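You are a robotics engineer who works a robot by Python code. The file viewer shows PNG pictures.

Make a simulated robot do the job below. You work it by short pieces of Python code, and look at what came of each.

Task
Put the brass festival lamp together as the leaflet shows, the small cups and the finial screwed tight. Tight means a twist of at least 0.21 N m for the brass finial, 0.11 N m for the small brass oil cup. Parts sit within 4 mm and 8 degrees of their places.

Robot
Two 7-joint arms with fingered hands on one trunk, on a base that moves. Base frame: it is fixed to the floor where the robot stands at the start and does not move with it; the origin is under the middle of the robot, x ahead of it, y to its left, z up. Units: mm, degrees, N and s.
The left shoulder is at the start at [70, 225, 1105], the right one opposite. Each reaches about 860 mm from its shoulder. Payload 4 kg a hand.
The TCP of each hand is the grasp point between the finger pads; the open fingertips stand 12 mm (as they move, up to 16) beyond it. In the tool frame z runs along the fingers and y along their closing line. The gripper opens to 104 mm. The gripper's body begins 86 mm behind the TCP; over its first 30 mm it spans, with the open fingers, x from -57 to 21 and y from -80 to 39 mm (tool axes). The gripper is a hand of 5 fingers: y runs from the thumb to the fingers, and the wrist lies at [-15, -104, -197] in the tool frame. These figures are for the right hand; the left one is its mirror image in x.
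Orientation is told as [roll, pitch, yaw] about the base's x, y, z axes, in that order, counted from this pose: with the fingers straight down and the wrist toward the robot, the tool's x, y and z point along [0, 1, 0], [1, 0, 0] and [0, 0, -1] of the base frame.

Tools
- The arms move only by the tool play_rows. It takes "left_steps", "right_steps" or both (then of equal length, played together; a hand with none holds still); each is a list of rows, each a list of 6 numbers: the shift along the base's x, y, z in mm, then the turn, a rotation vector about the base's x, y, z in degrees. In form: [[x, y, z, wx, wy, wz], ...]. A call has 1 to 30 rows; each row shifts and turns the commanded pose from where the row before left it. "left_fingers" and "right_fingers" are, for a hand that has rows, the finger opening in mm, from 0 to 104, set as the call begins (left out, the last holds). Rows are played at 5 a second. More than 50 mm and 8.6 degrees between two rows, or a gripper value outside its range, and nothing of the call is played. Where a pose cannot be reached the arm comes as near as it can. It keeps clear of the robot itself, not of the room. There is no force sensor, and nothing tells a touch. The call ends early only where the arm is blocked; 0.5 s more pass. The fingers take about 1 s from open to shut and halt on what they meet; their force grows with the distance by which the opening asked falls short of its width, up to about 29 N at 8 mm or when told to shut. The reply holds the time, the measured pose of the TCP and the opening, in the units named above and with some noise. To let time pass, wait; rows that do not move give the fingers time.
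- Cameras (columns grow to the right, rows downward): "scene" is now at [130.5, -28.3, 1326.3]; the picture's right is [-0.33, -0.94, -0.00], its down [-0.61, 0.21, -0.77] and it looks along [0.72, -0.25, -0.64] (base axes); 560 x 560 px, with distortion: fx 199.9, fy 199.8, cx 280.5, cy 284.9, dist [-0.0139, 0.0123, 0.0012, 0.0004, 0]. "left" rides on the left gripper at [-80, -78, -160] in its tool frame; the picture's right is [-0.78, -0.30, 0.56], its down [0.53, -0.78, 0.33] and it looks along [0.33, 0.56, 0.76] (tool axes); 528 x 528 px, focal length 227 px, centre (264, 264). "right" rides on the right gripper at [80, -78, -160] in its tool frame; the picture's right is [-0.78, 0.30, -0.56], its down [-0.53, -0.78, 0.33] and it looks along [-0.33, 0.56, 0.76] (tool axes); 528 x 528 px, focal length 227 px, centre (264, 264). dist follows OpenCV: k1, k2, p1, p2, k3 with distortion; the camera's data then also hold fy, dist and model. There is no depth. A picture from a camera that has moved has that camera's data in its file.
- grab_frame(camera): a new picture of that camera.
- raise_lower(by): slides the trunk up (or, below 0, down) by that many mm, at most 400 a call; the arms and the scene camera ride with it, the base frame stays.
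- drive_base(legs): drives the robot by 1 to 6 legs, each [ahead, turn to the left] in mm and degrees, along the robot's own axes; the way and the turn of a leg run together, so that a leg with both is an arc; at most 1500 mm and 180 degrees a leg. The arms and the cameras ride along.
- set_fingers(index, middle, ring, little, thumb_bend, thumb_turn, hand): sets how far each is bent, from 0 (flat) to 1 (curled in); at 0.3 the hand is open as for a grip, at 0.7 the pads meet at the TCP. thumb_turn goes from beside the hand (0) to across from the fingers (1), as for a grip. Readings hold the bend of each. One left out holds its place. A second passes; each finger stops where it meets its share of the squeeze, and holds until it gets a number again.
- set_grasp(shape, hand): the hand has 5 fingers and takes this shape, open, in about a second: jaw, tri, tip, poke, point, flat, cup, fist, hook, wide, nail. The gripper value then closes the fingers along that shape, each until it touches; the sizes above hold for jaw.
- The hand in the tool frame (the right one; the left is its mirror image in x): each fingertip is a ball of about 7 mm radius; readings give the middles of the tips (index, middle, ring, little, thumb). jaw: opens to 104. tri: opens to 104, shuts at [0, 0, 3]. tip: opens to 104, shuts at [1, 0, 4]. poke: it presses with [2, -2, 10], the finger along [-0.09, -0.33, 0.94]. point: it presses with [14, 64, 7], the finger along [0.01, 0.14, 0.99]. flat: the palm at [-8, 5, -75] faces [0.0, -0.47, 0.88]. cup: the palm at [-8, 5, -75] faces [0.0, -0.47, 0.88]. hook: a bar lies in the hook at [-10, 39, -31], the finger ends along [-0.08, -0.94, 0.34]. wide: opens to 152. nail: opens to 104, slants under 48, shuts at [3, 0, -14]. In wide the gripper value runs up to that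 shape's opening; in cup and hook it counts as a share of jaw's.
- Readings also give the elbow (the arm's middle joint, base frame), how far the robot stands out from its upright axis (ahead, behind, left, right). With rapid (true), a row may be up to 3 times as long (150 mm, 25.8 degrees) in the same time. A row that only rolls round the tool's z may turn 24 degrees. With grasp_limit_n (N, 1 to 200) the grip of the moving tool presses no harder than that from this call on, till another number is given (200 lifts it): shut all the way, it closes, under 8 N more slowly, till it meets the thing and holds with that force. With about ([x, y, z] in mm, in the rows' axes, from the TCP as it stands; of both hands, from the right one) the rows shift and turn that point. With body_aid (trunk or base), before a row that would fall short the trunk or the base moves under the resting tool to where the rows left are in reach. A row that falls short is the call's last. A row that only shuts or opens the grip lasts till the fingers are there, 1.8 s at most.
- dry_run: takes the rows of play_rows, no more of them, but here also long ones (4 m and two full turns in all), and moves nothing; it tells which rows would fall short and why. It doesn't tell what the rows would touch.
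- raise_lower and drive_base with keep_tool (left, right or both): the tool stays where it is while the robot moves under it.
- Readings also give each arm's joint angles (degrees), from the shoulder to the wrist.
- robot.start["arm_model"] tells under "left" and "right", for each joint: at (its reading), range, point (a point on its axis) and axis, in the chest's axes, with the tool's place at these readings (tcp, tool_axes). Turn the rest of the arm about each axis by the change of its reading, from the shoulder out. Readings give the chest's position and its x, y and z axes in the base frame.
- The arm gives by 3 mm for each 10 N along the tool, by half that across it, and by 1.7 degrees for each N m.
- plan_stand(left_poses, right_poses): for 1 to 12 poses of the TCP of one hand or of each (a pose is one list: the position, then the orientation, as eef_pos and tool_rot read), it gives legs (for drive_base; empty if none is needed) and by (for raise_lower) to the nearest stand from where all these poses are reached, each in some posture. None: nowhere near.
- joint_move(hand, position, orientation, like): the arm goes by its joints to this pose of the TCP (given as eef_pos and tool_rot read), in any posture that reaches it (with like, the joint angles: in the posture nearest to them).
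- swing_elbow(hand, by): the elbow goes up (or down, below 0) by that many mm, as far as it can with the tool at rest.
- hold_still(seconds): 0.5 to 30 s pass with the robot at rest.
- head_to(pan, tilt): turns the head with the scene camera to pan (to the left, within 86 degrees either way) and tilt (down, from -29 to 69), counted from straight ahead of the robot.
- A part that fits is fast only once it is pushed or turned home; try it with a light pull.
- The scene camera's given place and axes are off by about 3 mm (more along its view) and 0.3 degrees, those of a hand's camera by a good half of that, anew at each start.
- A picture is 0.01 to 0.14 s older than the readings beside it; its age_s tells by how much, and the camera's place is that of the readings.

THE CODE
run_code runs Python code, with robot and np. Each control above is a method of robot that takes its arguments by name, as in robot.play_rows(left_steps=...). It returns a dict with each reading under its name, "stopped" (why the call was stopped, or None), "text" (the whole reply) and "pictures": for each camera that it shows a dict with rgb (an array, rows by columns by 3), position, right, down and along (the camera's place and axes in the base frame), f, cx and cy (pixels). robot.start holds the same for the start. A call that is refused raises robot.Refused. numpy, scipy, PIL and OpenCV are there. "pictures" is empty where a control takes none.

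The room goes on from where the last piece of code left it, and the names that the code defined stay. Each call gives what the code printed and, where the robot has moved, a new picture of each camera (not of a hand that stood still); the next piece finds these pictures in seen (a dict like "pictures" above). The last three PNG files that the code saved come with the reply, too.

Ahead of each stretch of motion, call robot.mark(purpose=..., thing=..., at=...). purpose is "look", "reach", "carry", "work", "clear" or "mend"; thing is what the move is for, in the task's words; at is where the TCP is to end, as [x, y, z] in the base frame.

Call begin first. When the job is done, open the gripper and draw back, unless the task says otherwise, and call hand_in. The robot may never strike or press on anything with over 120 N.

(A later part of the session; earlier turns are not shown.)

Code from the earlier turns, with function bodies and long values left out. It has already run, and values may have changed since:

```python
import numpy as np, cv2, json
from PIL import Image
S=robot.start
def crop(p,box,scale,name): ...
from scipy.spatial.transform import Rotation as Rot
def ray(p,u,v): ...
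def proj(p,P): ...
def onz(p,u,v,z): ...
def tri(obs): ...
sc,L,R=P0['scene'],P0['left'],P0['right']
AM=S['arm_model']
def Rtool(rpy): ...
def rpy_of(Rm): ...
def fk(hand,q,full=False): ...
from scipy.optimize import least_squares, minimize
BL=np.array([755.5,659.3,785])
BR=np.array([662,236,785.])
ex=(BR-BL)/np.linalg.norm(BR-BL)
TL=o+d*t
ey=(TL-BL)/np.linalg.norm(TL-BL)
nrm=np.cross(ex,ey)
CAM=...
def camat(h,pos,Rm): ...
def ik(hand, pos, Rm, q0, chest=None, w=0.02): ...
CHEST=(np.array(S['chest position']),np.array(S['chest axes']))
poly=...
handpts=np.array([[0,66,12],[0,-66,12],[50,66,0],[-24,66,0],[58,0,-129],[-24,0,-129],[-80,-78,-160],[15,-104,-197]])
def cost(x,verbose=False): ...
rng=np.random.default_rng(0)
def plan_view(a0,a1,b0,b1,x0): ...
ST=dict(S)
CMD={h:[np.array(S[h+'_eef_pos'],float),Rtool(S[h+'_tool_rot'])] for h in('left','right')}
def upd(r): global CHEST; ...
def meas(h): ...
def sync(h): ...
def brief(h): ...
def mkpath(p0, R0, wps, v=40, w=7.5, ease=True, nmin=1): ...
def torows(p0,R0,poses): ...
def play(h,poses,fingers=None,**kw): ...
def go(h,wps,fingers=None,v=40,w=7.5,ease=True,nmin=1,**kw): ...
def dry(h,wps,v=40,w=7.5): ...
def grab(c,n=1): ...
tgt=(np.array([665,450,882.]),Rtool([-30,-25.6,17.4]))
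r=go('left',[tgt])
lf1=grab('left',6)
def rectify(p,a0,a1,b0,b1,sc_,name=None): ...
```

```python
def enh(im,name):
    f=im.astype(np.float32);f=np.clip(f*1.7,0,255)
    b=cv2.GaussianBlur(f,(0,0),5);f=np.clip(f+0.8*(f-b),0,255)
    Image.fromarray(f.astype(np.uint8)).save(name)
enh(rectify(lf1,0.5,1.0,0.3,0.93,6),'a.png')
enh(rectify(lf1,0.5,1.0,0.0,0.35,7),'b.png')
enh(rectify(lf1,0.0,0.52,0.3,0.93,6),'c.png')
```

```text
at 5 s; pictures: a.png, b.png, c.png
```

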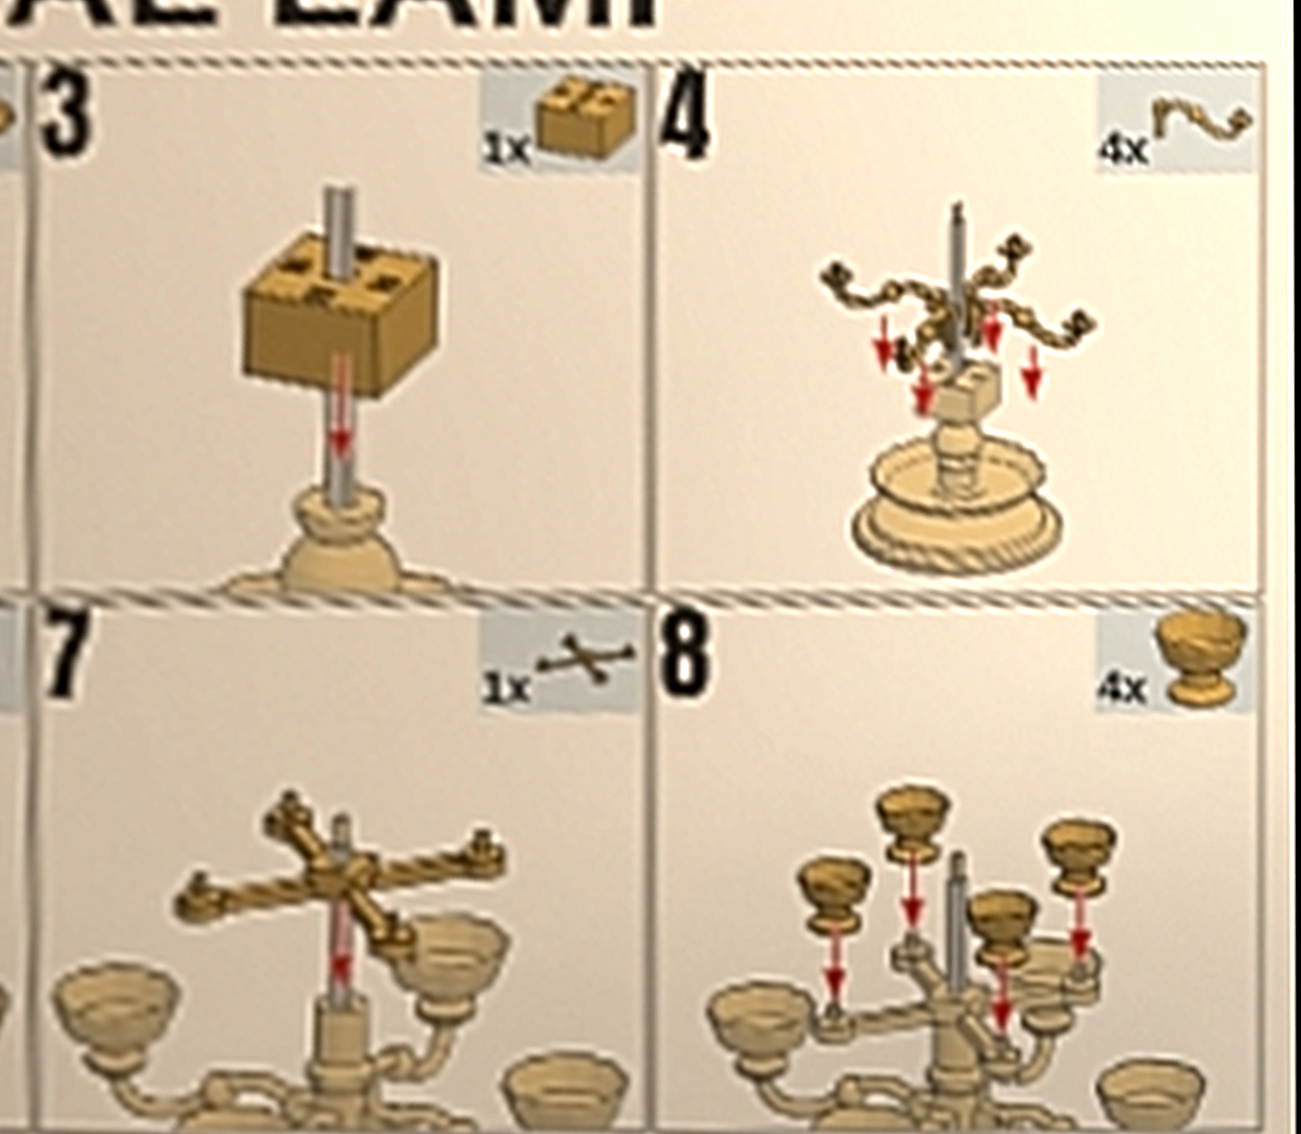

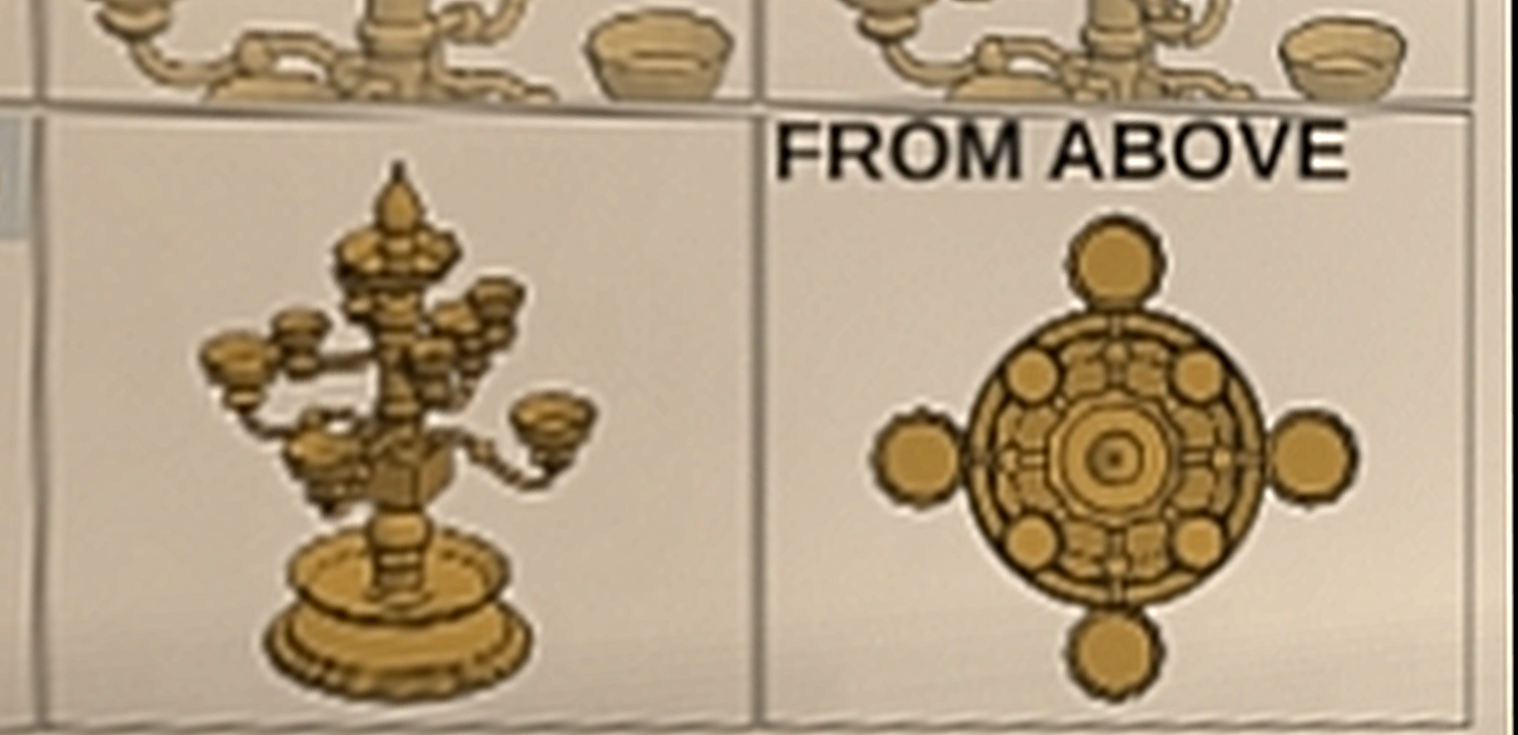

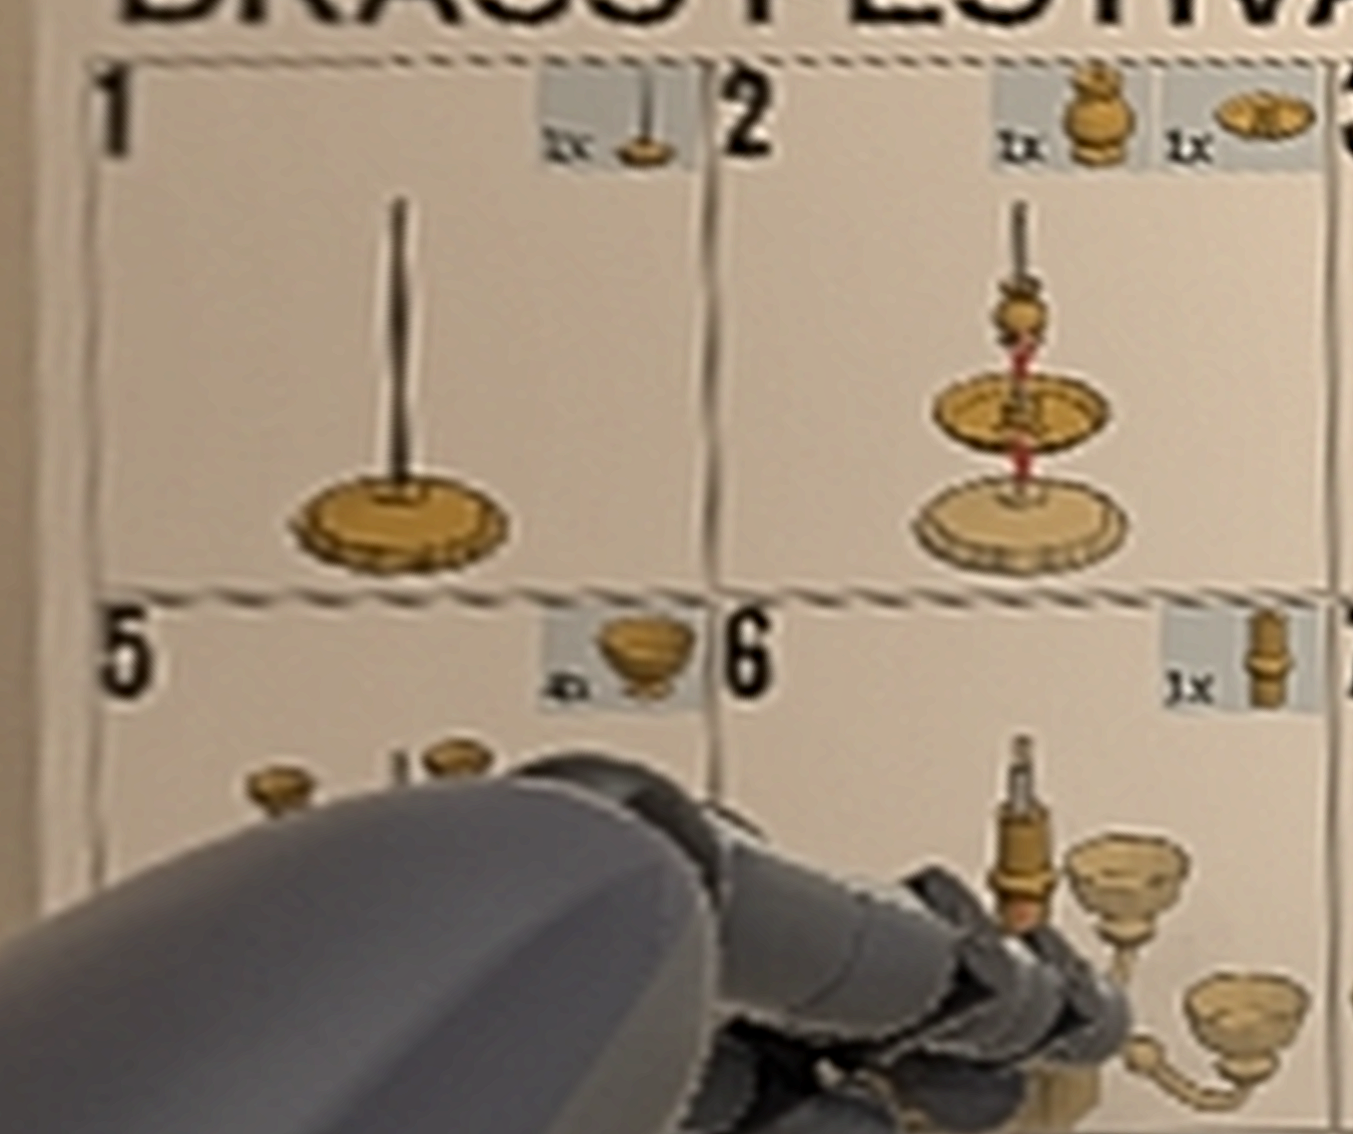

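```python
s3=grab('scene',4)
for z in (100,200,300,400):
    print(z,[np.linalg.norm(onz(sc,u,v,z)[:2]).round() for u,v in((285,472),(240,494),(215,535),(325,490))],[np.linalg.norm(onz(L,u,v,z)[:2]).round() for u,v in((413,520),(440,466),(480,455),(526,458))],[np.linalg.norm(onz(R,u,v,z)[:2]).round() for u,v in((2,348),(25,390),(8,445))])
a=onz(sc,103,349,785);b=onz(sc,470,310,785);print(a,b,np.degrees(np.arctan2(*(a-b)[:2])))
a=onz(s3,193,300,785);b=onz(s3,559,476,785);print(a,b,np.degrees(np.arctan2(*(a-b)[:2])))
crop(s3,(330,270,560,450),5,'a.png')
crop(sc,(60,300,500,560),2.5,'b.png')
print(ST['left_elbow'],ST['stands out'])
```

```text
100 [np.float64(281.0), np.float64(286.0), np.float64(289.0), np.float64(286.0)] [np.float64(273.0), np.float64(262.0), np.float64(263.0), np.float64(280.0)] [np.float64(266.0), np.float64(264.0), np.float64(257.0)]
200 [np.float64(269.0), np.float64(272.0), np.float64(271.0), np.float64(270.0)] [np.float64(270.0), np.float64(283.0), np.float64(288.0), np.float64(299.0)] [np.float64(278.0), np.float64(281.0), np.float64(270.0)]
300 [np.float64(257.0), np.float64(257.0), np.float64(254.0), np.float64(255.0)] [np.float64(275.0), np.float64(305.0), np.float64(312.0), np.float64(319.0)] [np.float64(292.0), np.float64(299.0), np.float64(284.0)]
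400 [np.float64(245.0), np.float64(244.0), np.float64(237.0), np.float64(240.0)] [np.float64(286.0), np.float64(328.0), np.float64(337.0), np.float64(341.0)] [np.float64(306.0), np.float64(316.0), np.float64(299.0)]
[632.1 371.5 785. ] [ 375.9 -851.2  785. ] 11.833975167490387
[700.  672.7 785. ] [ 474.3 -446.9  785. ] 11.399913391341169
[166.1, 511.2, 977.6] [728.0, 270.0, 584.0, 577.0]
at 5 s; pictures: a.png, b.png
```

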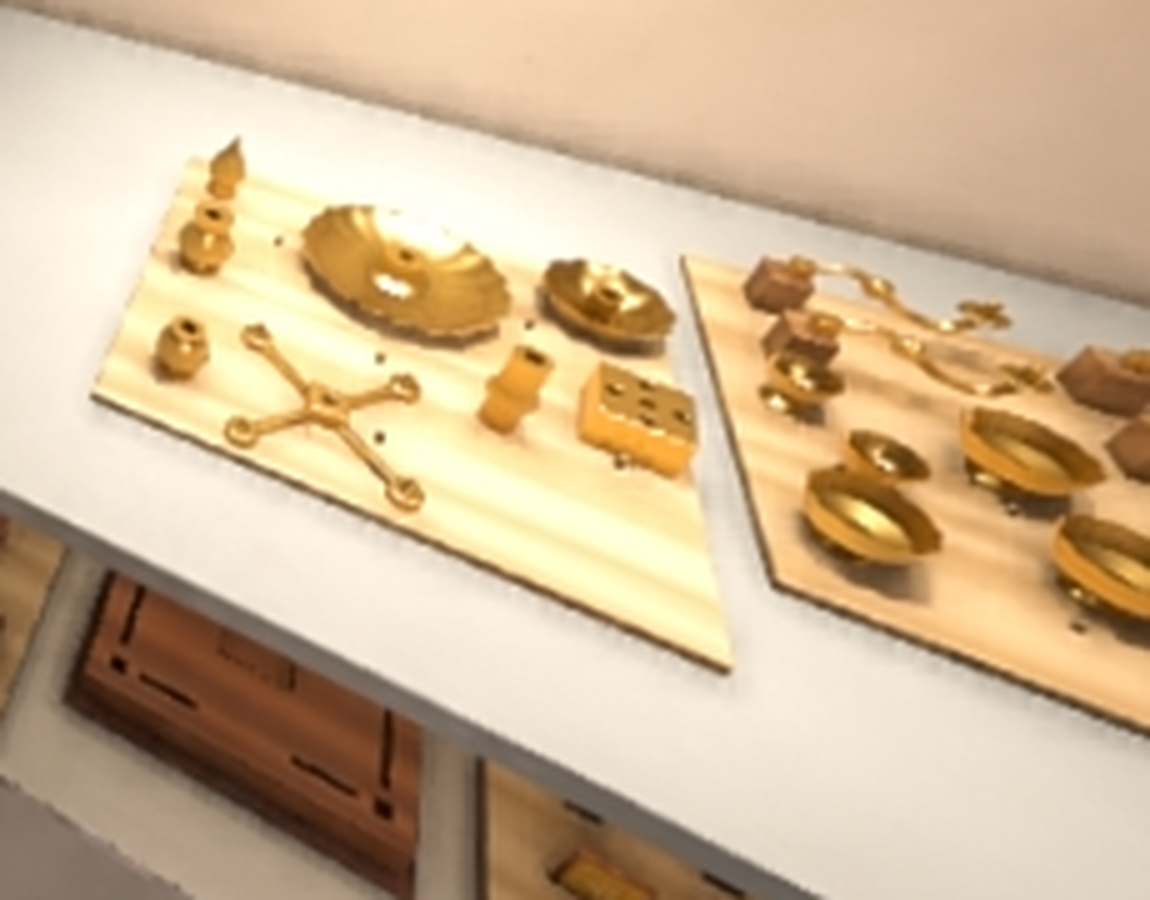

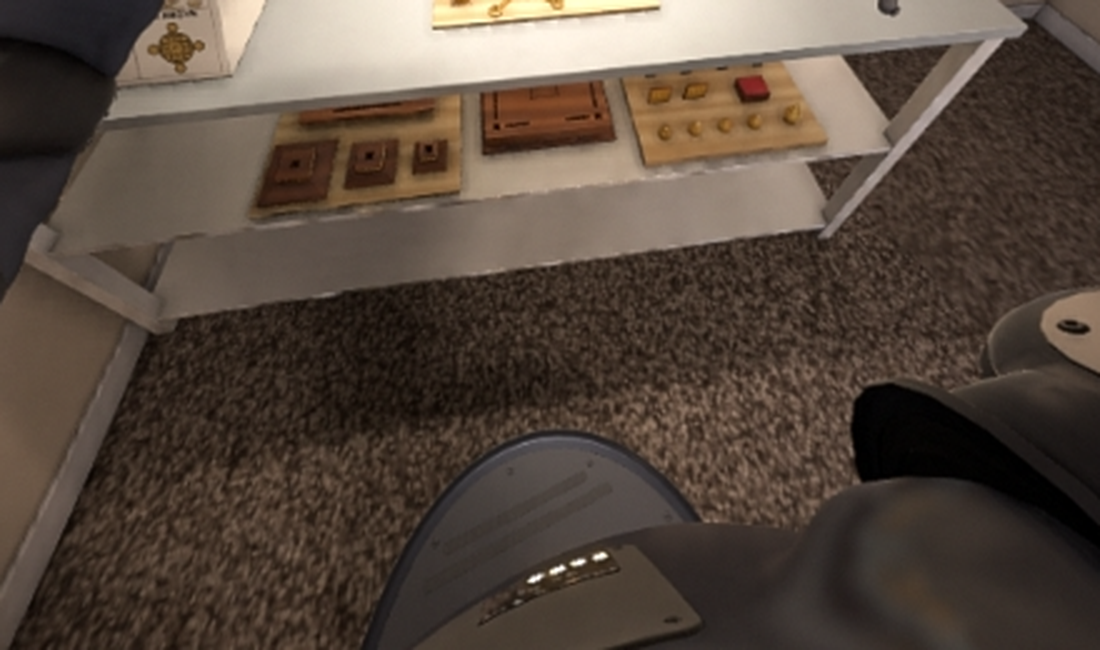

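```python
TH=np.radians(-11.8);U=np.array([np.cos(TH),np.sin(TH),0]);V=np.array([-np.sin(TH),np.cos(TH),0]);Z=np.array([0,0,1.])
def W(u,v,z): return u*U+v*V+z*Z
def UV(p): p=np.array(p,float);return np.stack([p@U,p@V,p@Z],-1)
print('leg foot',UV(onz(sc,390,395,0)),UV(onz(sc,124,433,0)),'edge',UV(onz(sc,260,331,785)))
sh=np.array([70,225,1105.])
def plan_view2(a0,a1,b0,b1,x0):
    G=np.array([BL+a*(BR-BL)+b*(TL-BL) for a in np.linspace(a0,a1,4) for b in np.linspace(b0,b1,4)])
    def parts(x):
        Rm=Rtool(x[3:]);c=camat('left',x[:3],Rm);uv=proj(c,G)
        con=[-cv2.pointPolygonTest(poly,(float(u),float(v)),True)-6 for u,v in uv]+list((uv-5).ravel())+list((523-uv).ravel())
        J1=proj(c,G+ex)-uv;J2=proj(c,G+ey)-uv
        sv=np.array([np.linalg.svd(np.stack([a,b]))[1][1] for a,b in zip(J1,J2)])
        H=x[:3]+handpts@Rm.T
        con+=list((H-BL)@nrm-50)+list(H[:,2]-785-50)+[620-np.linalg.norm(x[:3]+Rm@np.array([15,-104,-197])-sh)]
        return sv,np.array(con)
    s=minimize(lambda x:-100*(parts(x)[0].mean()+parts(x)[0].min())/2,x0,method='SLSQP',constraints=dict(type='ineq',fun=lambda x:parts(x)[1]),options=dict(maxiter=80,eps=0.05))
    sv,con=parts(s.x)
    q,e1,e2=ik('left',s.x[:3],Rtool(s.x[3:]),np.array(ST['left_joint angles']))
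    print(s.x,'res',sv.min().round(2),sv.mean().round(2),'con',con.min().round(1),q,round(e1,1),round(e2,1))
    return s.x
xv=plan_view2(0.0,0.5,0.02,0.88,np.array([680,600,890,-30,-25,15.]))
print('left wall',UV(onz(s3,222,392,0)),UV(onz(s3,128,500,0)),UV(onz(s3,92,541,0)))
```

```text
leg foot [ 553.4 -745.     0. ] [562.6 808.7   0. ] edge [547.2  13.2 785. ]
[707.7 628.3 885.3 -24.9 -28.4  24.1] res 0.66 0.96 con -0.0 [ 51.   50.2 -15.3  37.2  89.9 -36.  -28.7] 0.0 0.0
left wall [562.6 799.2   0. ] [-21.9 797.6   0. ] [-144.8  800.7   -0. ]
at 5 s; pictures: none, as the robot has not moved
```

```python
def plan_view2(a0,a1,b0,b1,x0):
    G=np.array([BL+a*(BR-BL)+b*(TL-BL) for a in np.linspace(a0,a1,4) for b in np.linspace(b0,b1,4)])
    def parts(x):
        Rm=Rtool(x[3:]);c=camat('left',x[:3],Rm);uv=proj(c,G)
        con=[-cv2.pointPolygonTest(poly,(float(u),float(v)),True)-6 for u,v in uv]+list((uv-5).ravel())+list((523-uv).ravel())
        J1=proj(c,G+ex)-uv;J2=proj(c,G+ey)-uv
        sv=np.array([np.linalg.svd(np.stack([a,b]))[1][1] for a,b in zip(J1,J2)])
        H=x[:3]+handpts@Rm.T
        con+=list((H-BL)@nrm-50)+list(H[:,2]-785-50)+[620-np.linalg.norm(x[:3]+Rm@np.array([15,-104,-197])-sh)]+list(700-H@V)
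        return sv,np.array(con)
    s=minimize(lambda x:-100*(parts(x)[0].mean()+parts(x)[0].min())/2,x0,method='SLSQP',constraints=dict(type='ineq',fun=lambda x:parts(x)[1]),options=dict(maxiter=80,eps=0.05))
    sv,con=parts(s.x)
    q,e1,e2=ik('left',s.x[:3],Rtool(s.x[3:]),np.array(ST['left_joint angles']))
    print(s.x,'res',sv.min().round(2),sv.mean().round(2),'con',con.min().round(1),q,round(e1,1),round(e2,1),'elbow',UV(fk('left',q,True)[2][3]+CHEST[0]))
    return s.x
xv=plan_view2(0.02,0.3,0.02,0.6,np.array([660,520,890,-10,-25,45.]))
xv2=plan_view2(0.02,0.3,0.02,0.6,np.array([620,520,860,-30,-10,25.]))
```

```text
[739.9 497.8 840.8   8.2  -7.1 -56.4] res 1.02 1.19 con -100.5 [ 77.7  33.2 -27.1   7.2  77.9 -68.4 -96.8] 23.4 9.5 elbow [ 259.8  461.2 1063.3]
[  585.6   566.8   898.6 -1129.3   125.   -708.6] res 1.35 8.87 con -9819.2 [  86.1   50.4 -127.6   13.4  163.  -114.    63.7] 100.3 42.8 elbow [ 189.3  519.  1078.5]
at 5 s; pictures: none, as the robot has not moved
```

```python
G=np.array([BL+a*(BR-BL)+b*(TL-BL) for a in np.linspace(0.02,0.35,3) for b in np.linspace(0.02,0.6,3)])
def parts(x):
    Rm=Rtool(x[3:]);c=camat('left',x[:3],Rm)
    if ((G-c['position'])@c['along']).min()<30:return None
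    H=x[:3]+handpts@Rm.T
    if ((H-BL)@nrm).min()<50 or H[:,2].min()<835 or (H@V).max()>690 or np.linalg.norm(x[:3]+Rm@np.array([15,-104,-197])-sh)>615:return None
    uv=proj(c,G)
    if uv.min()<5 or uv.max()>523:return None
    if max(cv2.pointPolygonTest(poly,(float(u),float(v)),True) for u,v in uv)>-6:return None
    J1=proj(c,G+ex)-uv;J2=proj(c,G+ey)-uv
    return np.mean([np.linalg.svd(np.stack([a,b]))[1][1] for a,b in zip(J1,J2)])
best=[];x0=np.array([640,500,880,-25,-20,35.])
for k in range(6000):
    x=x0+rng.normal(0,1,6)*[35,40,25,15,12,15]
    s=parts(x)
    if s:best.append((s,x))
best.sort(key=lambda t:-t[0])
for s,x in best[:6]:
    q,e1,e2=ik('left',x[:3],Rtool(x[3:]),np.array(ST['left_joint angles']))
    print(round(s,2),x,q,round(e1,1),UV(fk('left',q,True)[2][3]+CHEST[0]),UV(fk('left',q,True)[2][5]+CHEST[0]))
```

```text
0.69 [635.2 486.1 883.  -37.8  10.2  49.5] [ 37.8  64.1 -26.5  82.3  61.1 -57.6  71.1] 0.0 [ 67.9 543.5 996.5] [ 368.9  602.1 1045.8]
0.68 [637.5 502.4 863.3 -13.6  -8.7  80.9] [ 49.4  45.6 -35.6  80.   11.  -95.1  92.5] 0.0 [164.3 496.8 962.4] [ 466.6  487.7 1033.4]
0.66 [595.6 504.  903.1 -13.2 -14.   79.1] [  44.6   51.3  -31.8   94.3    9.3 -101.9   90.4] 0.0 [130.9 513.6 964.9] [ 422.6  467.4 1060.9]
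0.66 [613.8 493.5 895.1 -24.4   9.   52.6] [ 44.8  63.7 -30.   85.   53.6 -73.2  71.3] 0.0 [  82.1  544.9 1007.9] [ 381.4  581.1 1082.7]
0.66 [531.2 510.6 861.9 -27.5   2.8  42.4] [ 21.9  90.4 -34.7  99.9  67.2 -38.3  74.2] 0.0 [ -26.6  561.7 1103.7] [ 274.8  591.8 1034.9]
0.64 [570.4 472.1 876.6 -22.6   2.8  68.5] [ 31.8  63.4 -23.6 103.1  34.9 -85.3  96.3] 0.0 [ 58.4 539.9 983.7] [ 357.4  499.7 1057.9]
at 5 s; pictures: none, as the robot has not moved
```

```python
tgt=(np.array([632,488,885.]),Rtool([-37.8,10.2,49.5]))
for p,Rm in mkpath(*CMD['left'],[tgt]):
    H=p+handpts@Rm.T;print(((H-BL)@nrm).min().round(),H[:,2].min().round(),(H@V).max().round(),end=' | ')
robot.mark(purpose="look",thing="leaflet",at=tgt[0].tolist())
r=go('left',[tgt])
lf2=grab('left',6)
enh(rectify(lf2,-0.02,0.55,-0.02,0.93,4.5),'a.png');
```

```text
48.0 847.0 661.0 | 52.0 852.0 664.0 | 56.0 858.0 667.0 | 61.0 863.0 670.0 | 66.0 857.0 673.0 | 72.0 851.0 676.0 | 78.0 846.0 678.0 | 81.0 843.0 678.0 | left t 7.0 pos [631.0, 488.1, 885.4] rot [-37.8, 10.6, 49.7] w 103.8 q [35.6, 62.8, -22.0, 82.5, 60.0, -59.8, 69.9] err [-1.   0.1  0.4] [-0.3  0.3  0.2] stopped None
at 7 s; pictures: scene, left, a.png
```

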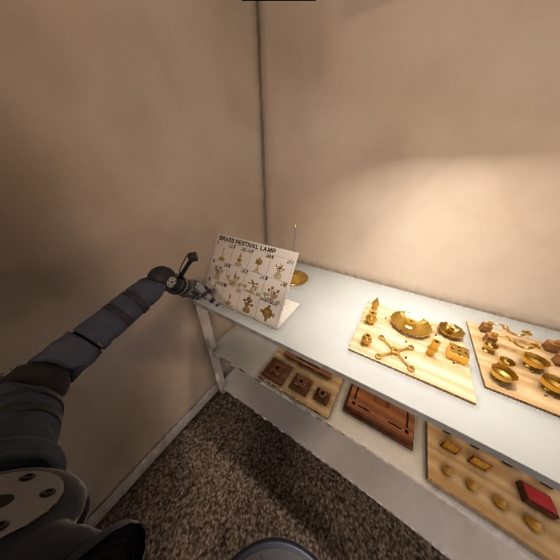

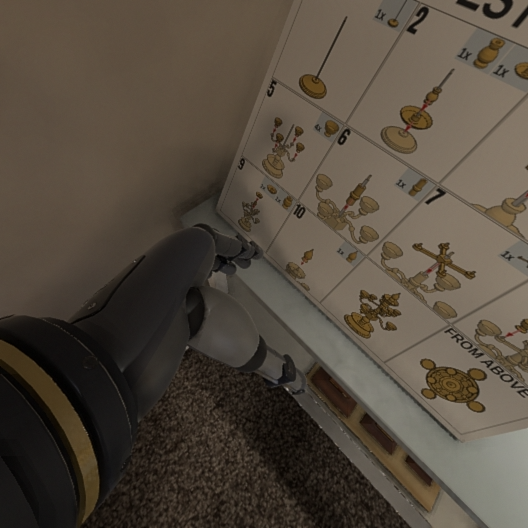

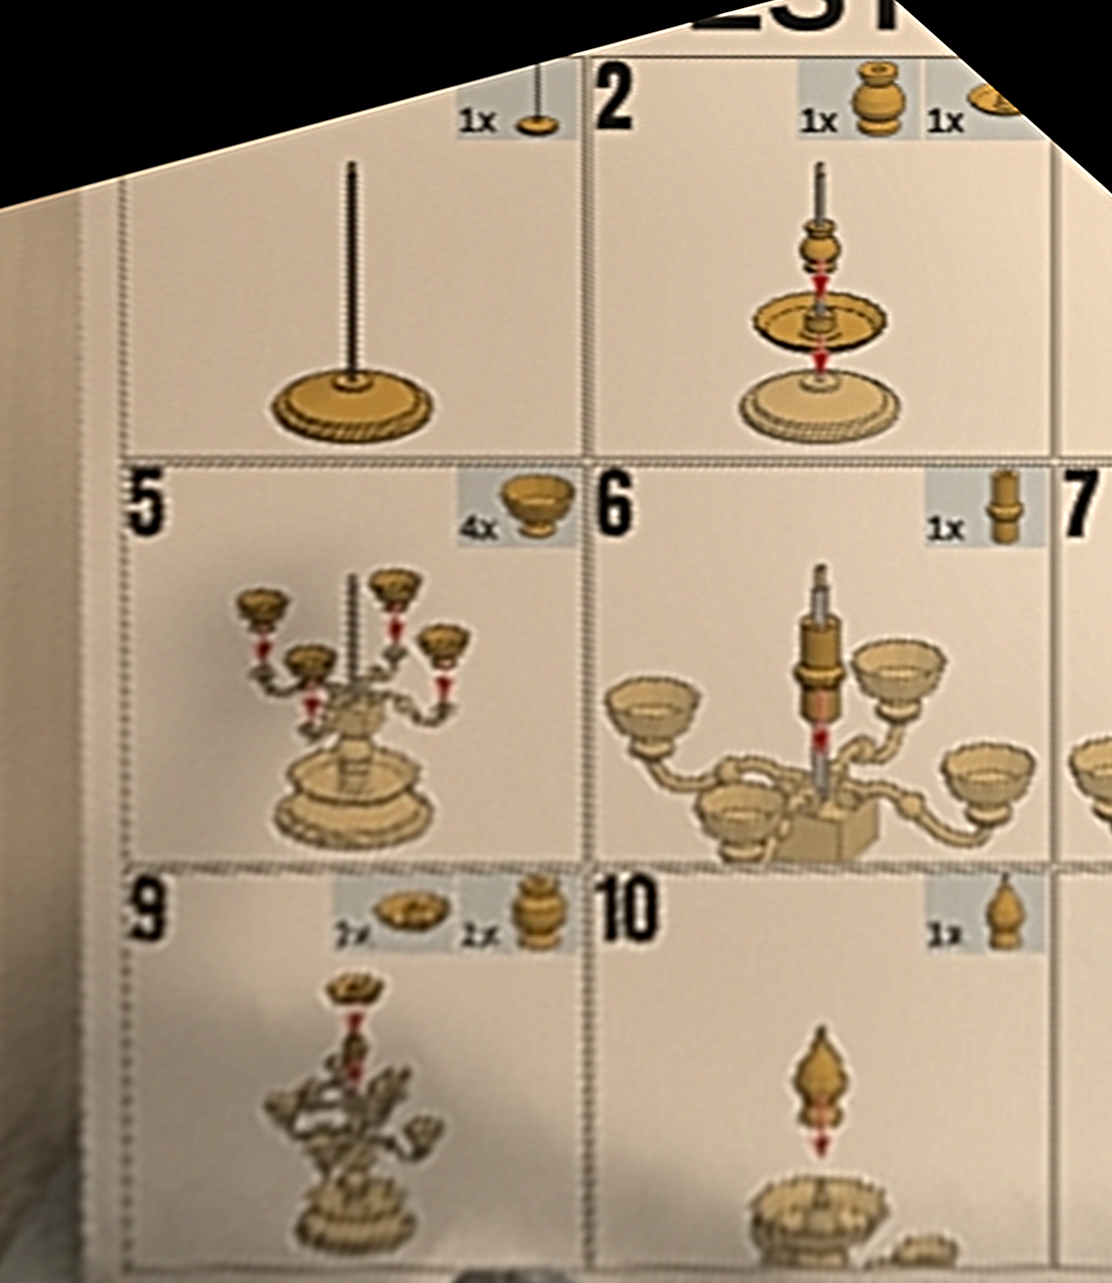

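```python
cS=lambda x,y:(sc,210+x/5,210+y/5)
cL=lambda x,y:(L,290+x/4,20+y/4)
cR=lambda x,y:(R,40+x/3.5,30+y/3.5)
c3=lambda x,y:(s3,330+x/5,270+y/5)
def T(n,*o):
    X,e=tri(o);print(n,UV(X),e);return X
T('small baluster top',cL(276,1013),cR(246,189),c3(188,326))
T('big baluster top',cL(177,800),cR(413,130),c3(213,214))
T('finial tip',cL(113,644),cR(532,91),c3(238,136))
T('big dish boss',cL(417,603),cR(629,323),c3(406,256))
T('small dish boss',cL(693,399),cR(779,449),c3(610,294))
T('tube top',cL(723,655),cR(622,415),c3(534,357))
T('hub top',cL(896,548),cR(712,517),c3(647,403))
T('cross c',cL(499,932),cR(402,371),c3(324,400))
T('cross pin',cL(343,895),cR(390,276),c3(256,330))
T('cross pin',cL(693,984),cR(410,468),c3(406,488))
T('cross pin',cL(436,1073),cR(260,329),c3(240,425))
T('cross pin',cL(563,799),cR(519,401),c3(405,381))
T('hub corner',cL(838,623),cR(661,500),c3(585,398))
T('hub corner',cL(779,541),cR(708,478),c3(603,362))
for n,(x,y) in dict(a1=(537,178),a2=(555,212),a3=(686,168),a4=(711,202),e1=(630,168),e2=(652,203),e3=(777,158),e4=(809,187)).items(): print(n,UV(onz(*cS(x,y),830)))
for n,(x,y) in dict(B1=(607,320),B2=(712,287),B3=(663,243),B4=(777,243),s1=(560,248),s2=(607,282),s3=(820,228)).items(): print(n,UV(onz(*cS(x,y),825)))
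crop(s3,(275,215,325,300),12,'a.png');
```

```text
small baluster top [697.1  62.8 829.3] [[1.0, -1.4], [-1.3, -0.6], [-0.4, 0.0]]
big baluster top [818.6  71.  837.4] [[0.7, -1.3], [-0.8, -0.7], [-0.4, 0.2]]
finial tip [924.7  73.3 847.4] [[0.9, -1.2], [-0.7, -0.2], [-0.4, -0.1]]
big dish boss [883.2 -64.1 810.8] [[1.3, -1.7], [-0.8, 0.1], [-0.6, -0.1]]
small dish boss [ 915.  -192.6  811.5] [[2.0, -2.2], [-0.5, 0.3], [-1.0, -0.2]]
tube top [ 764.3 -129.3  849.2] [[2.0, -1.8], [-0.6, 0.2], [-0.8, -0.2]]
hub top [ 795.3 -200.4  819.4] [[2.2, -2.2], [-0.7, 0.3], [-0.9, -0.1]]
cross c [710.2 -29.4 799.8] [[0.6, -1.3], [-1.2, 0.2], [-0.1, -0.1]]
cross pin [752.6  20.1 802. ] [[0.6, -1.2], [-1.5, 0.6], [-0.1, -0.4]]
cross pin [663.6 -78.4 800.2] [[1.5, -1.1], [-1.0, 0.6], [-0.6, -0.6]]
cross pin [659.2  15.1 800.8] [[0.6, -1.3], [-1.7, 0.5], [-0.1, -0.5]]
cross pin [757.2 -73.7 801.7] [[1.0, -1.4], [-1.4, 0.8], [-0.3, -0.6]]
hub corner [ 776.1 -170.9  818.4] [[-0.5, -1.2], [-0.3, -1.1], [0.5, 1.2]]
hub corner [ 821.9 -179.   818.3] [[2.8, -2.9], [-0.6, 0.0], [-1.2, 0.1]]
a1 [1003.2 -303.2  830. ]
a2 [ 936.2 -302.3  830. ]
a3 [1004.1 -461.1  830. ]
a4 [ 935.2 -458.9  830. ]
e1 [1011.4 -403.8  830. ]
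e2 [ 940.6 -400.9  830. ]
e3 [1012.9 -564.2  830. ]
e4 [ 950.9 -568.3  830. ]
B1 [ 769.1 -298.8  825. ]
B2 [ 803.7 -405.4  825. ]
B3 [ 877.4 -389.   825. ]
B4 [ 864.  -494.3  825. ]
s1 [ 881.4 -291.6  825. ]
s2 [ 822.9 -316.8  825. ]
s3 [ 883.8 -546.9  825. ]
at 7 s; pictures: a.png
```

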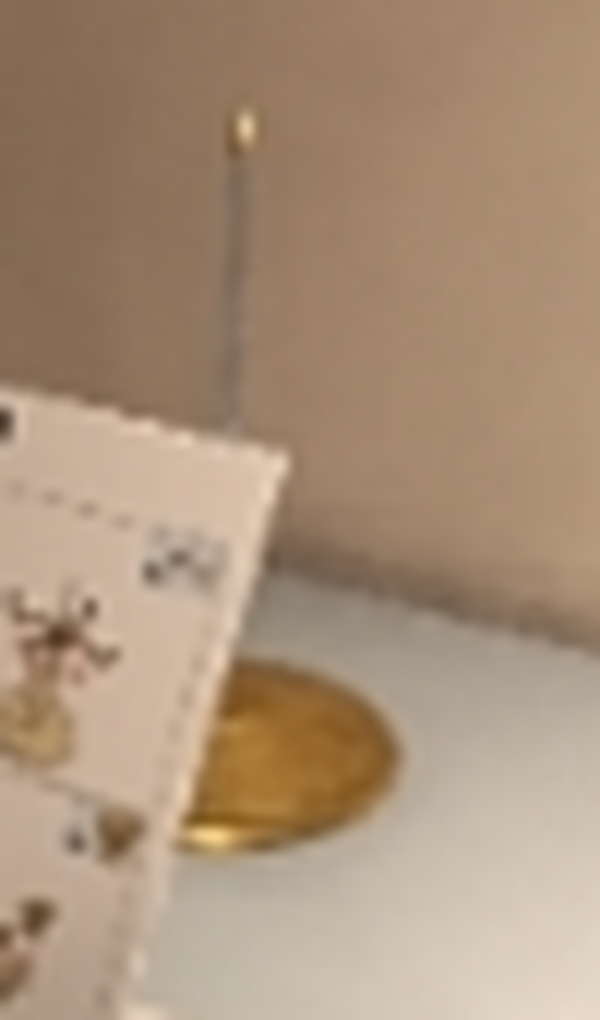

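```python
def Rz(a): return Rot.from_euler('z',a,degrees=True).as_matrix()
def RT(yaw=0,lean=0,pitch=0):
    # table-frame yaw; lean>0: hand leans to its little-finger side (right hand), pitch>0: fingers point forward
    return Rz(yaw-11.8)@Rot.from_euler('y',-pitch,degrees=True).as_matrix()@Rot.from_euler('x',lean,degrees=True).as_matrix()@Rtool([0,0,0])
def chest_at(u,v,hd,z): return (W(u,v,z),Rz(hd-11.8).T)
# fast fk/jacobian
def _rod(a,t):
    K=np.array([[0,-a[2],a[1]],[a[2],0,-a[0]],[-a[1],a[0],0]]);return np.eye(3)+np.sin(t)*K+(1-np.cos(t))*K@K
AX={h:np.array(AM[h]['axis'])/np.linalg.norm(AM[h]['axis'],axis=1)[:,None] for h in AM}
PT={h:np.array(AM[h]['point']) for h in AM}
def fkj(h,q):
    Rm=np.eye(3);t=np.zeros(3);pts=np.zeros((7,3));axs=np.zeros((7,3))
    for i in range(7):
        p=PT[h][i];pts[i]=Rm@p+t;axs[i]=Rm@AX[h][i]
        Ri=_rod(AX[h][i],np.radians(q[i]-AM[h]['at'][i]));t=Rm@(p-Ri@p)+t;Rm=Rm@Ri
    T=Rm@np.array(AM[h]['tcp'])+t
    return T,Rm@np.array(AM[h]['tool_axes']).T,pts,np.vstack([np.cross(axs,T-pts).T,axs.T*200])
def ik2(h,pos,Rm,q,chest,it=40):
    cp,ca=chest;pc=ca@(pos-cp);Rc=ca@Rm;rg=np.array(AM[h]['range']);mid=rg.mean(1);hw=(rg[:,1]-rg[:,0])/2
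    q=np.array(q,float)
    for k in range(it):
        T,Ro,pts,J=fkj(h,q);e=np.r_[pc-T,Rot.from_matrix(Rc@Ro.T).as_rotvec()*200]
        s=(q-mid)/hw;wt=1/(1+30*np.abs(s)**20);Jw=J*wt
        Ji=(Jw.T@np.linalg.inv(Jw@J.T+np.eye(6)*30))
        g=-(s**7)*0.25*(k<it-8)
        dq=Ji@e+(np.eye(7)-Ji@J)@g;dq*=min(1,0.25/np.abs(dq).max())
        q=np.clip(q+np.degrees(dq),rg[:,0]+2,rg[:,1]-2)
    T,Ro,pts,J=fkj(h,q)
    return q,np.linalg.norm(pc-T)+np.degrees(Rot.from_matrix(Rc@Ro.T).magnitude()),pts@ca+cp
def yawrange(h,pos,chest,lean=0,y0=30,fpos=None):
    q0,e,_=ik2(h,pos if fpos is None else fpos(y0),RT(y0,lean),[40,50,-20,90,60,-60,0],chest,80);out=[]
    if e>2:return None
    for s in(-1,1):
        q=q0;y=y0
        while abs(y-y0)<260:
            q,e,_=ik2(h,pos if fpos is None else fpos(y+10*s),RT(y+10*s,lean),q,chest,25)
            if e>2:break
            y+=10*s
        out.append(y)
    return out
for st in [(240,0,40,1200),(240,0,40,1300),(240,60,30,1300),(240,0,0,1250)]:
    ch=chest_at(*st)
    print(st,'arms',yawrange('right',None,ch,fpos=lambda y:W(680,200,930)+Rz(y)@(-45*V)),
      'cups',[yawrange('right',W(680+a,200+b,1030),ch) for a,b in((68,0),(-68,0),(0,68),(0,-68))],'finial',yawrange('right',W(680,200,1100),ch),
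      'rack',round(ik2('right',W(1005,-500,830),RT(0),[60,30,0,40,60,-60,0],ch,80)[1],1))
```

```text
(240, 0, 40, 1200) arms [-30, 290] cups [[-90, 260], [-70, 290], [-80, 260], [-70, 280]] finial [-80, 270] rack 0.0
(240, 0, 40, 1300) arms [-40, 290] cups [[-80, 260], [-50, 290], [-70, 270], [-40, 290]] finial [-70, 280] rack 46.2
(240, 60, 30, 1300) arms [-40, 290] cups [[-80, 260], [-60, 290], [-80, 270], [-40, 280]] finial [-80, 270] rack 57.6
(240, 0, 0, 1250) arms [-30, 120] cups [[-10, 130], [-10, 170], [20, 120], [-50, 190]] finial [-10, 150] rack 51.8
at 7 s; pictures: none, as the robot has not moved
```

```python
print(UV(lf1['along'])*100,UV(lf1['right'])*100)
def cam_pose(h,C,az,el,roll=0):
    # tool pose such that the camera is at C, looks to azimuth az (table frame), elevation el
    a=Rz(az-11.8)@np.array([np.cos(np.radians(el)),0,np.sin(np.radians(el))]);r_=np.cross(a,Z);r_/=np.linalg.norm(r_);d_=np.cross(a,r_)
    Rr=Rot.from_rotvec(a*np.radians(roll)).as_matrix();r_,d_=Rr@r_,Rr@d_
    c=CAM[h];Rm=np.stack([r_,d_,a],1)@np.stack([c['r'],c['d'],c['a']],1).T
    Rm=Rot.from_matrix(Rm).as_matrix()
    return C-Rm@c['p'],Rm
ch=chest_at(240,0,40,1205)
LAMP=W(680,200,0)
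for C,az,el in [((400,330,1090),10,-20),((400,360,1090),5,-20),((420,380,1080),2,-20)]:
    p,Rm=cam_pose('left',W(*C),az,el)
    q,e,pts=ik2('left',p,Rm,ST['left_joint angles'],ch,80)
    c=camat('left',p,Rm)
    print(UV(p),rpy_of(Rm),q,round(e,1),'elbow',UV(pts[3]),'wrist',UV(pts[5]))
    print('  px',proj(c,[LAMP+z*Z for z in(790,900,1000,1080,1150)]).tolist())
    H=p+handpts@Rm.T;print('  leaflet clear',((H-BL)@nrm).min(),'lamp dist',np.linalg.norm((H-LAMP)[:,:2],axis=1).min())
```

```text
[ 79.1  34.1 -50.8] [ 26.9 -94.  -21.2]
[566.5 354.3 990.8] [-47.2 -32.8  18.9] [ 15.8  49.8 -37.5 125.9  31.8 -18.5  56. ] 0.0 elbow [ 50.2 453.2 995.2] wrist [ 354.7  408.7 1037.5]
  px [[381.7015215261165, 394.1381404819903], [396.3229682763705, 332.86901240716236], [413.16805710528183, 262.2820231359061], [430.08157677209243, 191.40828400718823], [448.3731449146418, 114.76002543483918]]
  leaflet clear 95.18959851418943 lamp dist 176.4534053280434
[568.  369.7 990.8] [-47.2 -32.8  13.9] [ 25.7  55.7 -46.4 120.6  55.7 -10.4  38.7] 0.0 elbow [  53.8  483.1 1032.7] wrist [ 361.7  442.4 1037.5]
  px [[382.5968540967656, 387.41914683949227], [396.80843776375906, 327.5119965051613], [413.0442676138228, 259.07189001024955], [429.2003002446705, 190.9681586948991], [446.5105369390401, 117.9990247636184]]
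  leaflet clear 89.08969147742677 lamp dist 186.14998231013755
[588.3 380.9 980.8] [-47.2 -32.8  10.9] [ 35.   54.9 -55.5 113.3  92.4  -7.4   4.2] 0.0 elbow [  77.8  497.8 1044.9] wrist [ 386.1  464.2 1027.5]
  px [[391.0497126653671, 388.9087331436224], [406.99304450929213, 326.35910584761456], [425.4056149025021, 254.12204605790524], [443.9411664271945, 181.40250092485763], [464.04148308755737, 102.54399581781561]]
  leaflet clear 63.83335771748587 lamp dist 188.6005477113989
at 7 s; pictures: none, as the robot has not moved
```

```python
tgt=(np.array([440,80,905.]),Rtool([-47.2,-32.8,-14.3]))
robot.mark(purpose="clear",thing="leaflet",at=tgt[0].tolist())
r=go('left',[tgt],v=45)
robot.mark(purpose="reach",thing="lamp foot with rod",at=W(963,507,1040).tolist())
r=upd(robot.raise_lower(by=100));sync('left');sync('right')
r=upd(robot.head_to(pan=-15,tilt=42))
r=upd(robot.drive_base(legs=[[0,-11.8],[238,0]]));sync('left');sync('right')
print(r['text'])
s4=grab('scene',4);r4=grab('right',4);l4=grab('left',4)
```

```text
left t 10.1 pos [437.8, 79.7, 904.2] rot [-47.1, -32.7, -14.6] w 103.8 q [14.0, 60.6, -37.3, 131.0, 44.7, -12.0, 49.0] err [-2.2 -0.3 -0.8] [ 0.1  0.1 -0.2] stopped None
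t: 16.2
left_eef_pos: [678.8, -65.6, 1002.8]
left_tool_rot: [-47.1, -32.5, -26.7]
left_width: 103.8
left_shape: jaw
left_bend: [0.3, 0.3, 0.3, 0.3, 0.3, 0.97]
left_fingertips: [[-6.4, 57.5, 2.2], [11.4, 58.9, 3.7], [28.0, 60.0, -0.4], [42.9, 57.0, -18.1], [0.0, -58.3, 1.8]]
left_joint angles: [13.9, 60.4, -37.1, 131.0, 44.6, -12.1, 49.2]
left_elbow: [464.8, 417.2, 1038.9]
right_eef_pos: [524.1, -529.7, 1116.3]
right_tool_rot: [-0.1, 0.1, -12.3]
right_width: 103.7
right_shape: jaw
right_bend: [0.3, 0.3, 0.3, 0.3, 0.3, 0.97]
right_fingertips: [[5.9, 58.0, 2.6], [-11.2, 59.0, 4.2], [-27.9, 58.8, -0.3], [-42.4, 57.4, -19.1], [1.1, -59.1, 2.0]]
right_joint angles: [32.8, 125.1, -28.8, 129.5, 102.5, -44.1, 26.2]
right_elbow: [113.6, -538.6, 1366.2]
trunk travel left (down, up): [-699.0, 241.0]
robot x, y, heading: [234.5, -50.6, -12.4]
stands out: [517.0, 270.0, 584.0, 577.0]
chest position: [233.0, -51.3, 1203.7]
chest axes: [[0.9772, -0.2123, -0.0011], [0.2123, 0.9772, 0.0], [0.0011, -0.0002, 1.0]]
head pan, tilt: [-15.0, 42.0]
at 16 s; pictures: scene, right, left
```

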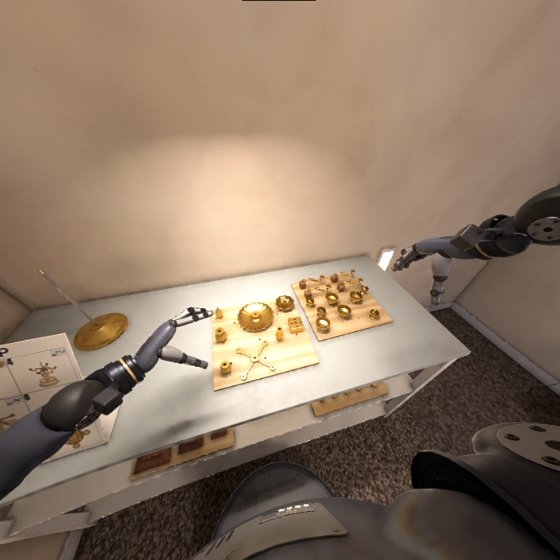

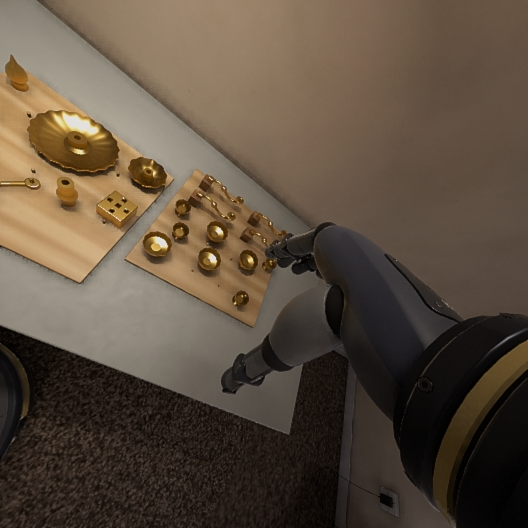

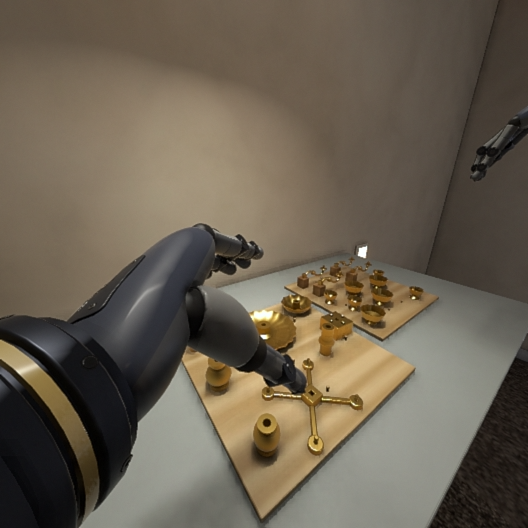

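```python
r=upd(robot.drive_base(legs=[[0,40.5]]));sync('left');sync('right')
r=upd(robot.head_to(pan=-25,tilt=45))
print(r['text'])
s5=grab('scene',4);r5=grab('right',4);l5=grab('left',4)
crop(r4,(115,155,295,335),6,'a.png')
crop(l4,(200,240,450,470),4.5,'b.png')
```

```text
t: 19.7
left_eef_pos: [585.6, 223.0, 1003.9]
left_tool_rot: [-47.2, -32.6, 13.1]
left_width: 103.8
left_shape: jaw
left_bend: [0.3, 0.3, 0.3, 0.3, 0.3, 0.97]
left_fingertips: [[-6.4, 57.5, 2.2], [11.4, 58.9, 3.7], [28.0, 60.0, -0.4], [42.9, 57.0, -18.1], [0.0, -58.3, 1.8]]
left_joint angles: [14.0, 60.3, -37.2, 130.9, 44.5, -12.2, 49.2]
left_elbow: [112.6, 455.4, 1037.4]
right_eef_pos: [764.7, -231.6, 1117.3]
right_tool_rot: [0.0, -0.1, 27.5]
right_width: 103.7
right_shape: jaw
right_bend: [0.3, 0.3, 0.3, 0.3, 0.3, 0.97]
right_fingertips: [[5.9, 58.0, 2.6], [-11.2, 59.0, 4.2], [-27.9, 58.8, -0.3], [-42.4, 57.4, -19.1], [1.1, -59.1, 2.0]]
right_joint angles: [32.7, 125.0, -28.7, 129.5, 102.4, -44.2, 26.3]
right_elbow: [451.6, -497.9, 1366.2]
trunk travel left (down, up): [-699.0, 241.0]
robot x, y, heading: [235.3, -45.4, 27.8]
stands out: [516.0, 270.0, 584.0, 577.0]
chest position: [232.9, -49.5, 1204.3]
chest axes: [[0.8869, 0.462, -0.0001], [-0.462, 0.8869, 0.0001], [0.0001, 0.0, 1.0]]
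head pan, tilt: [-25.1, 45.0]
at 20 s; pictures: scene, right, left, a.png, b.png
```

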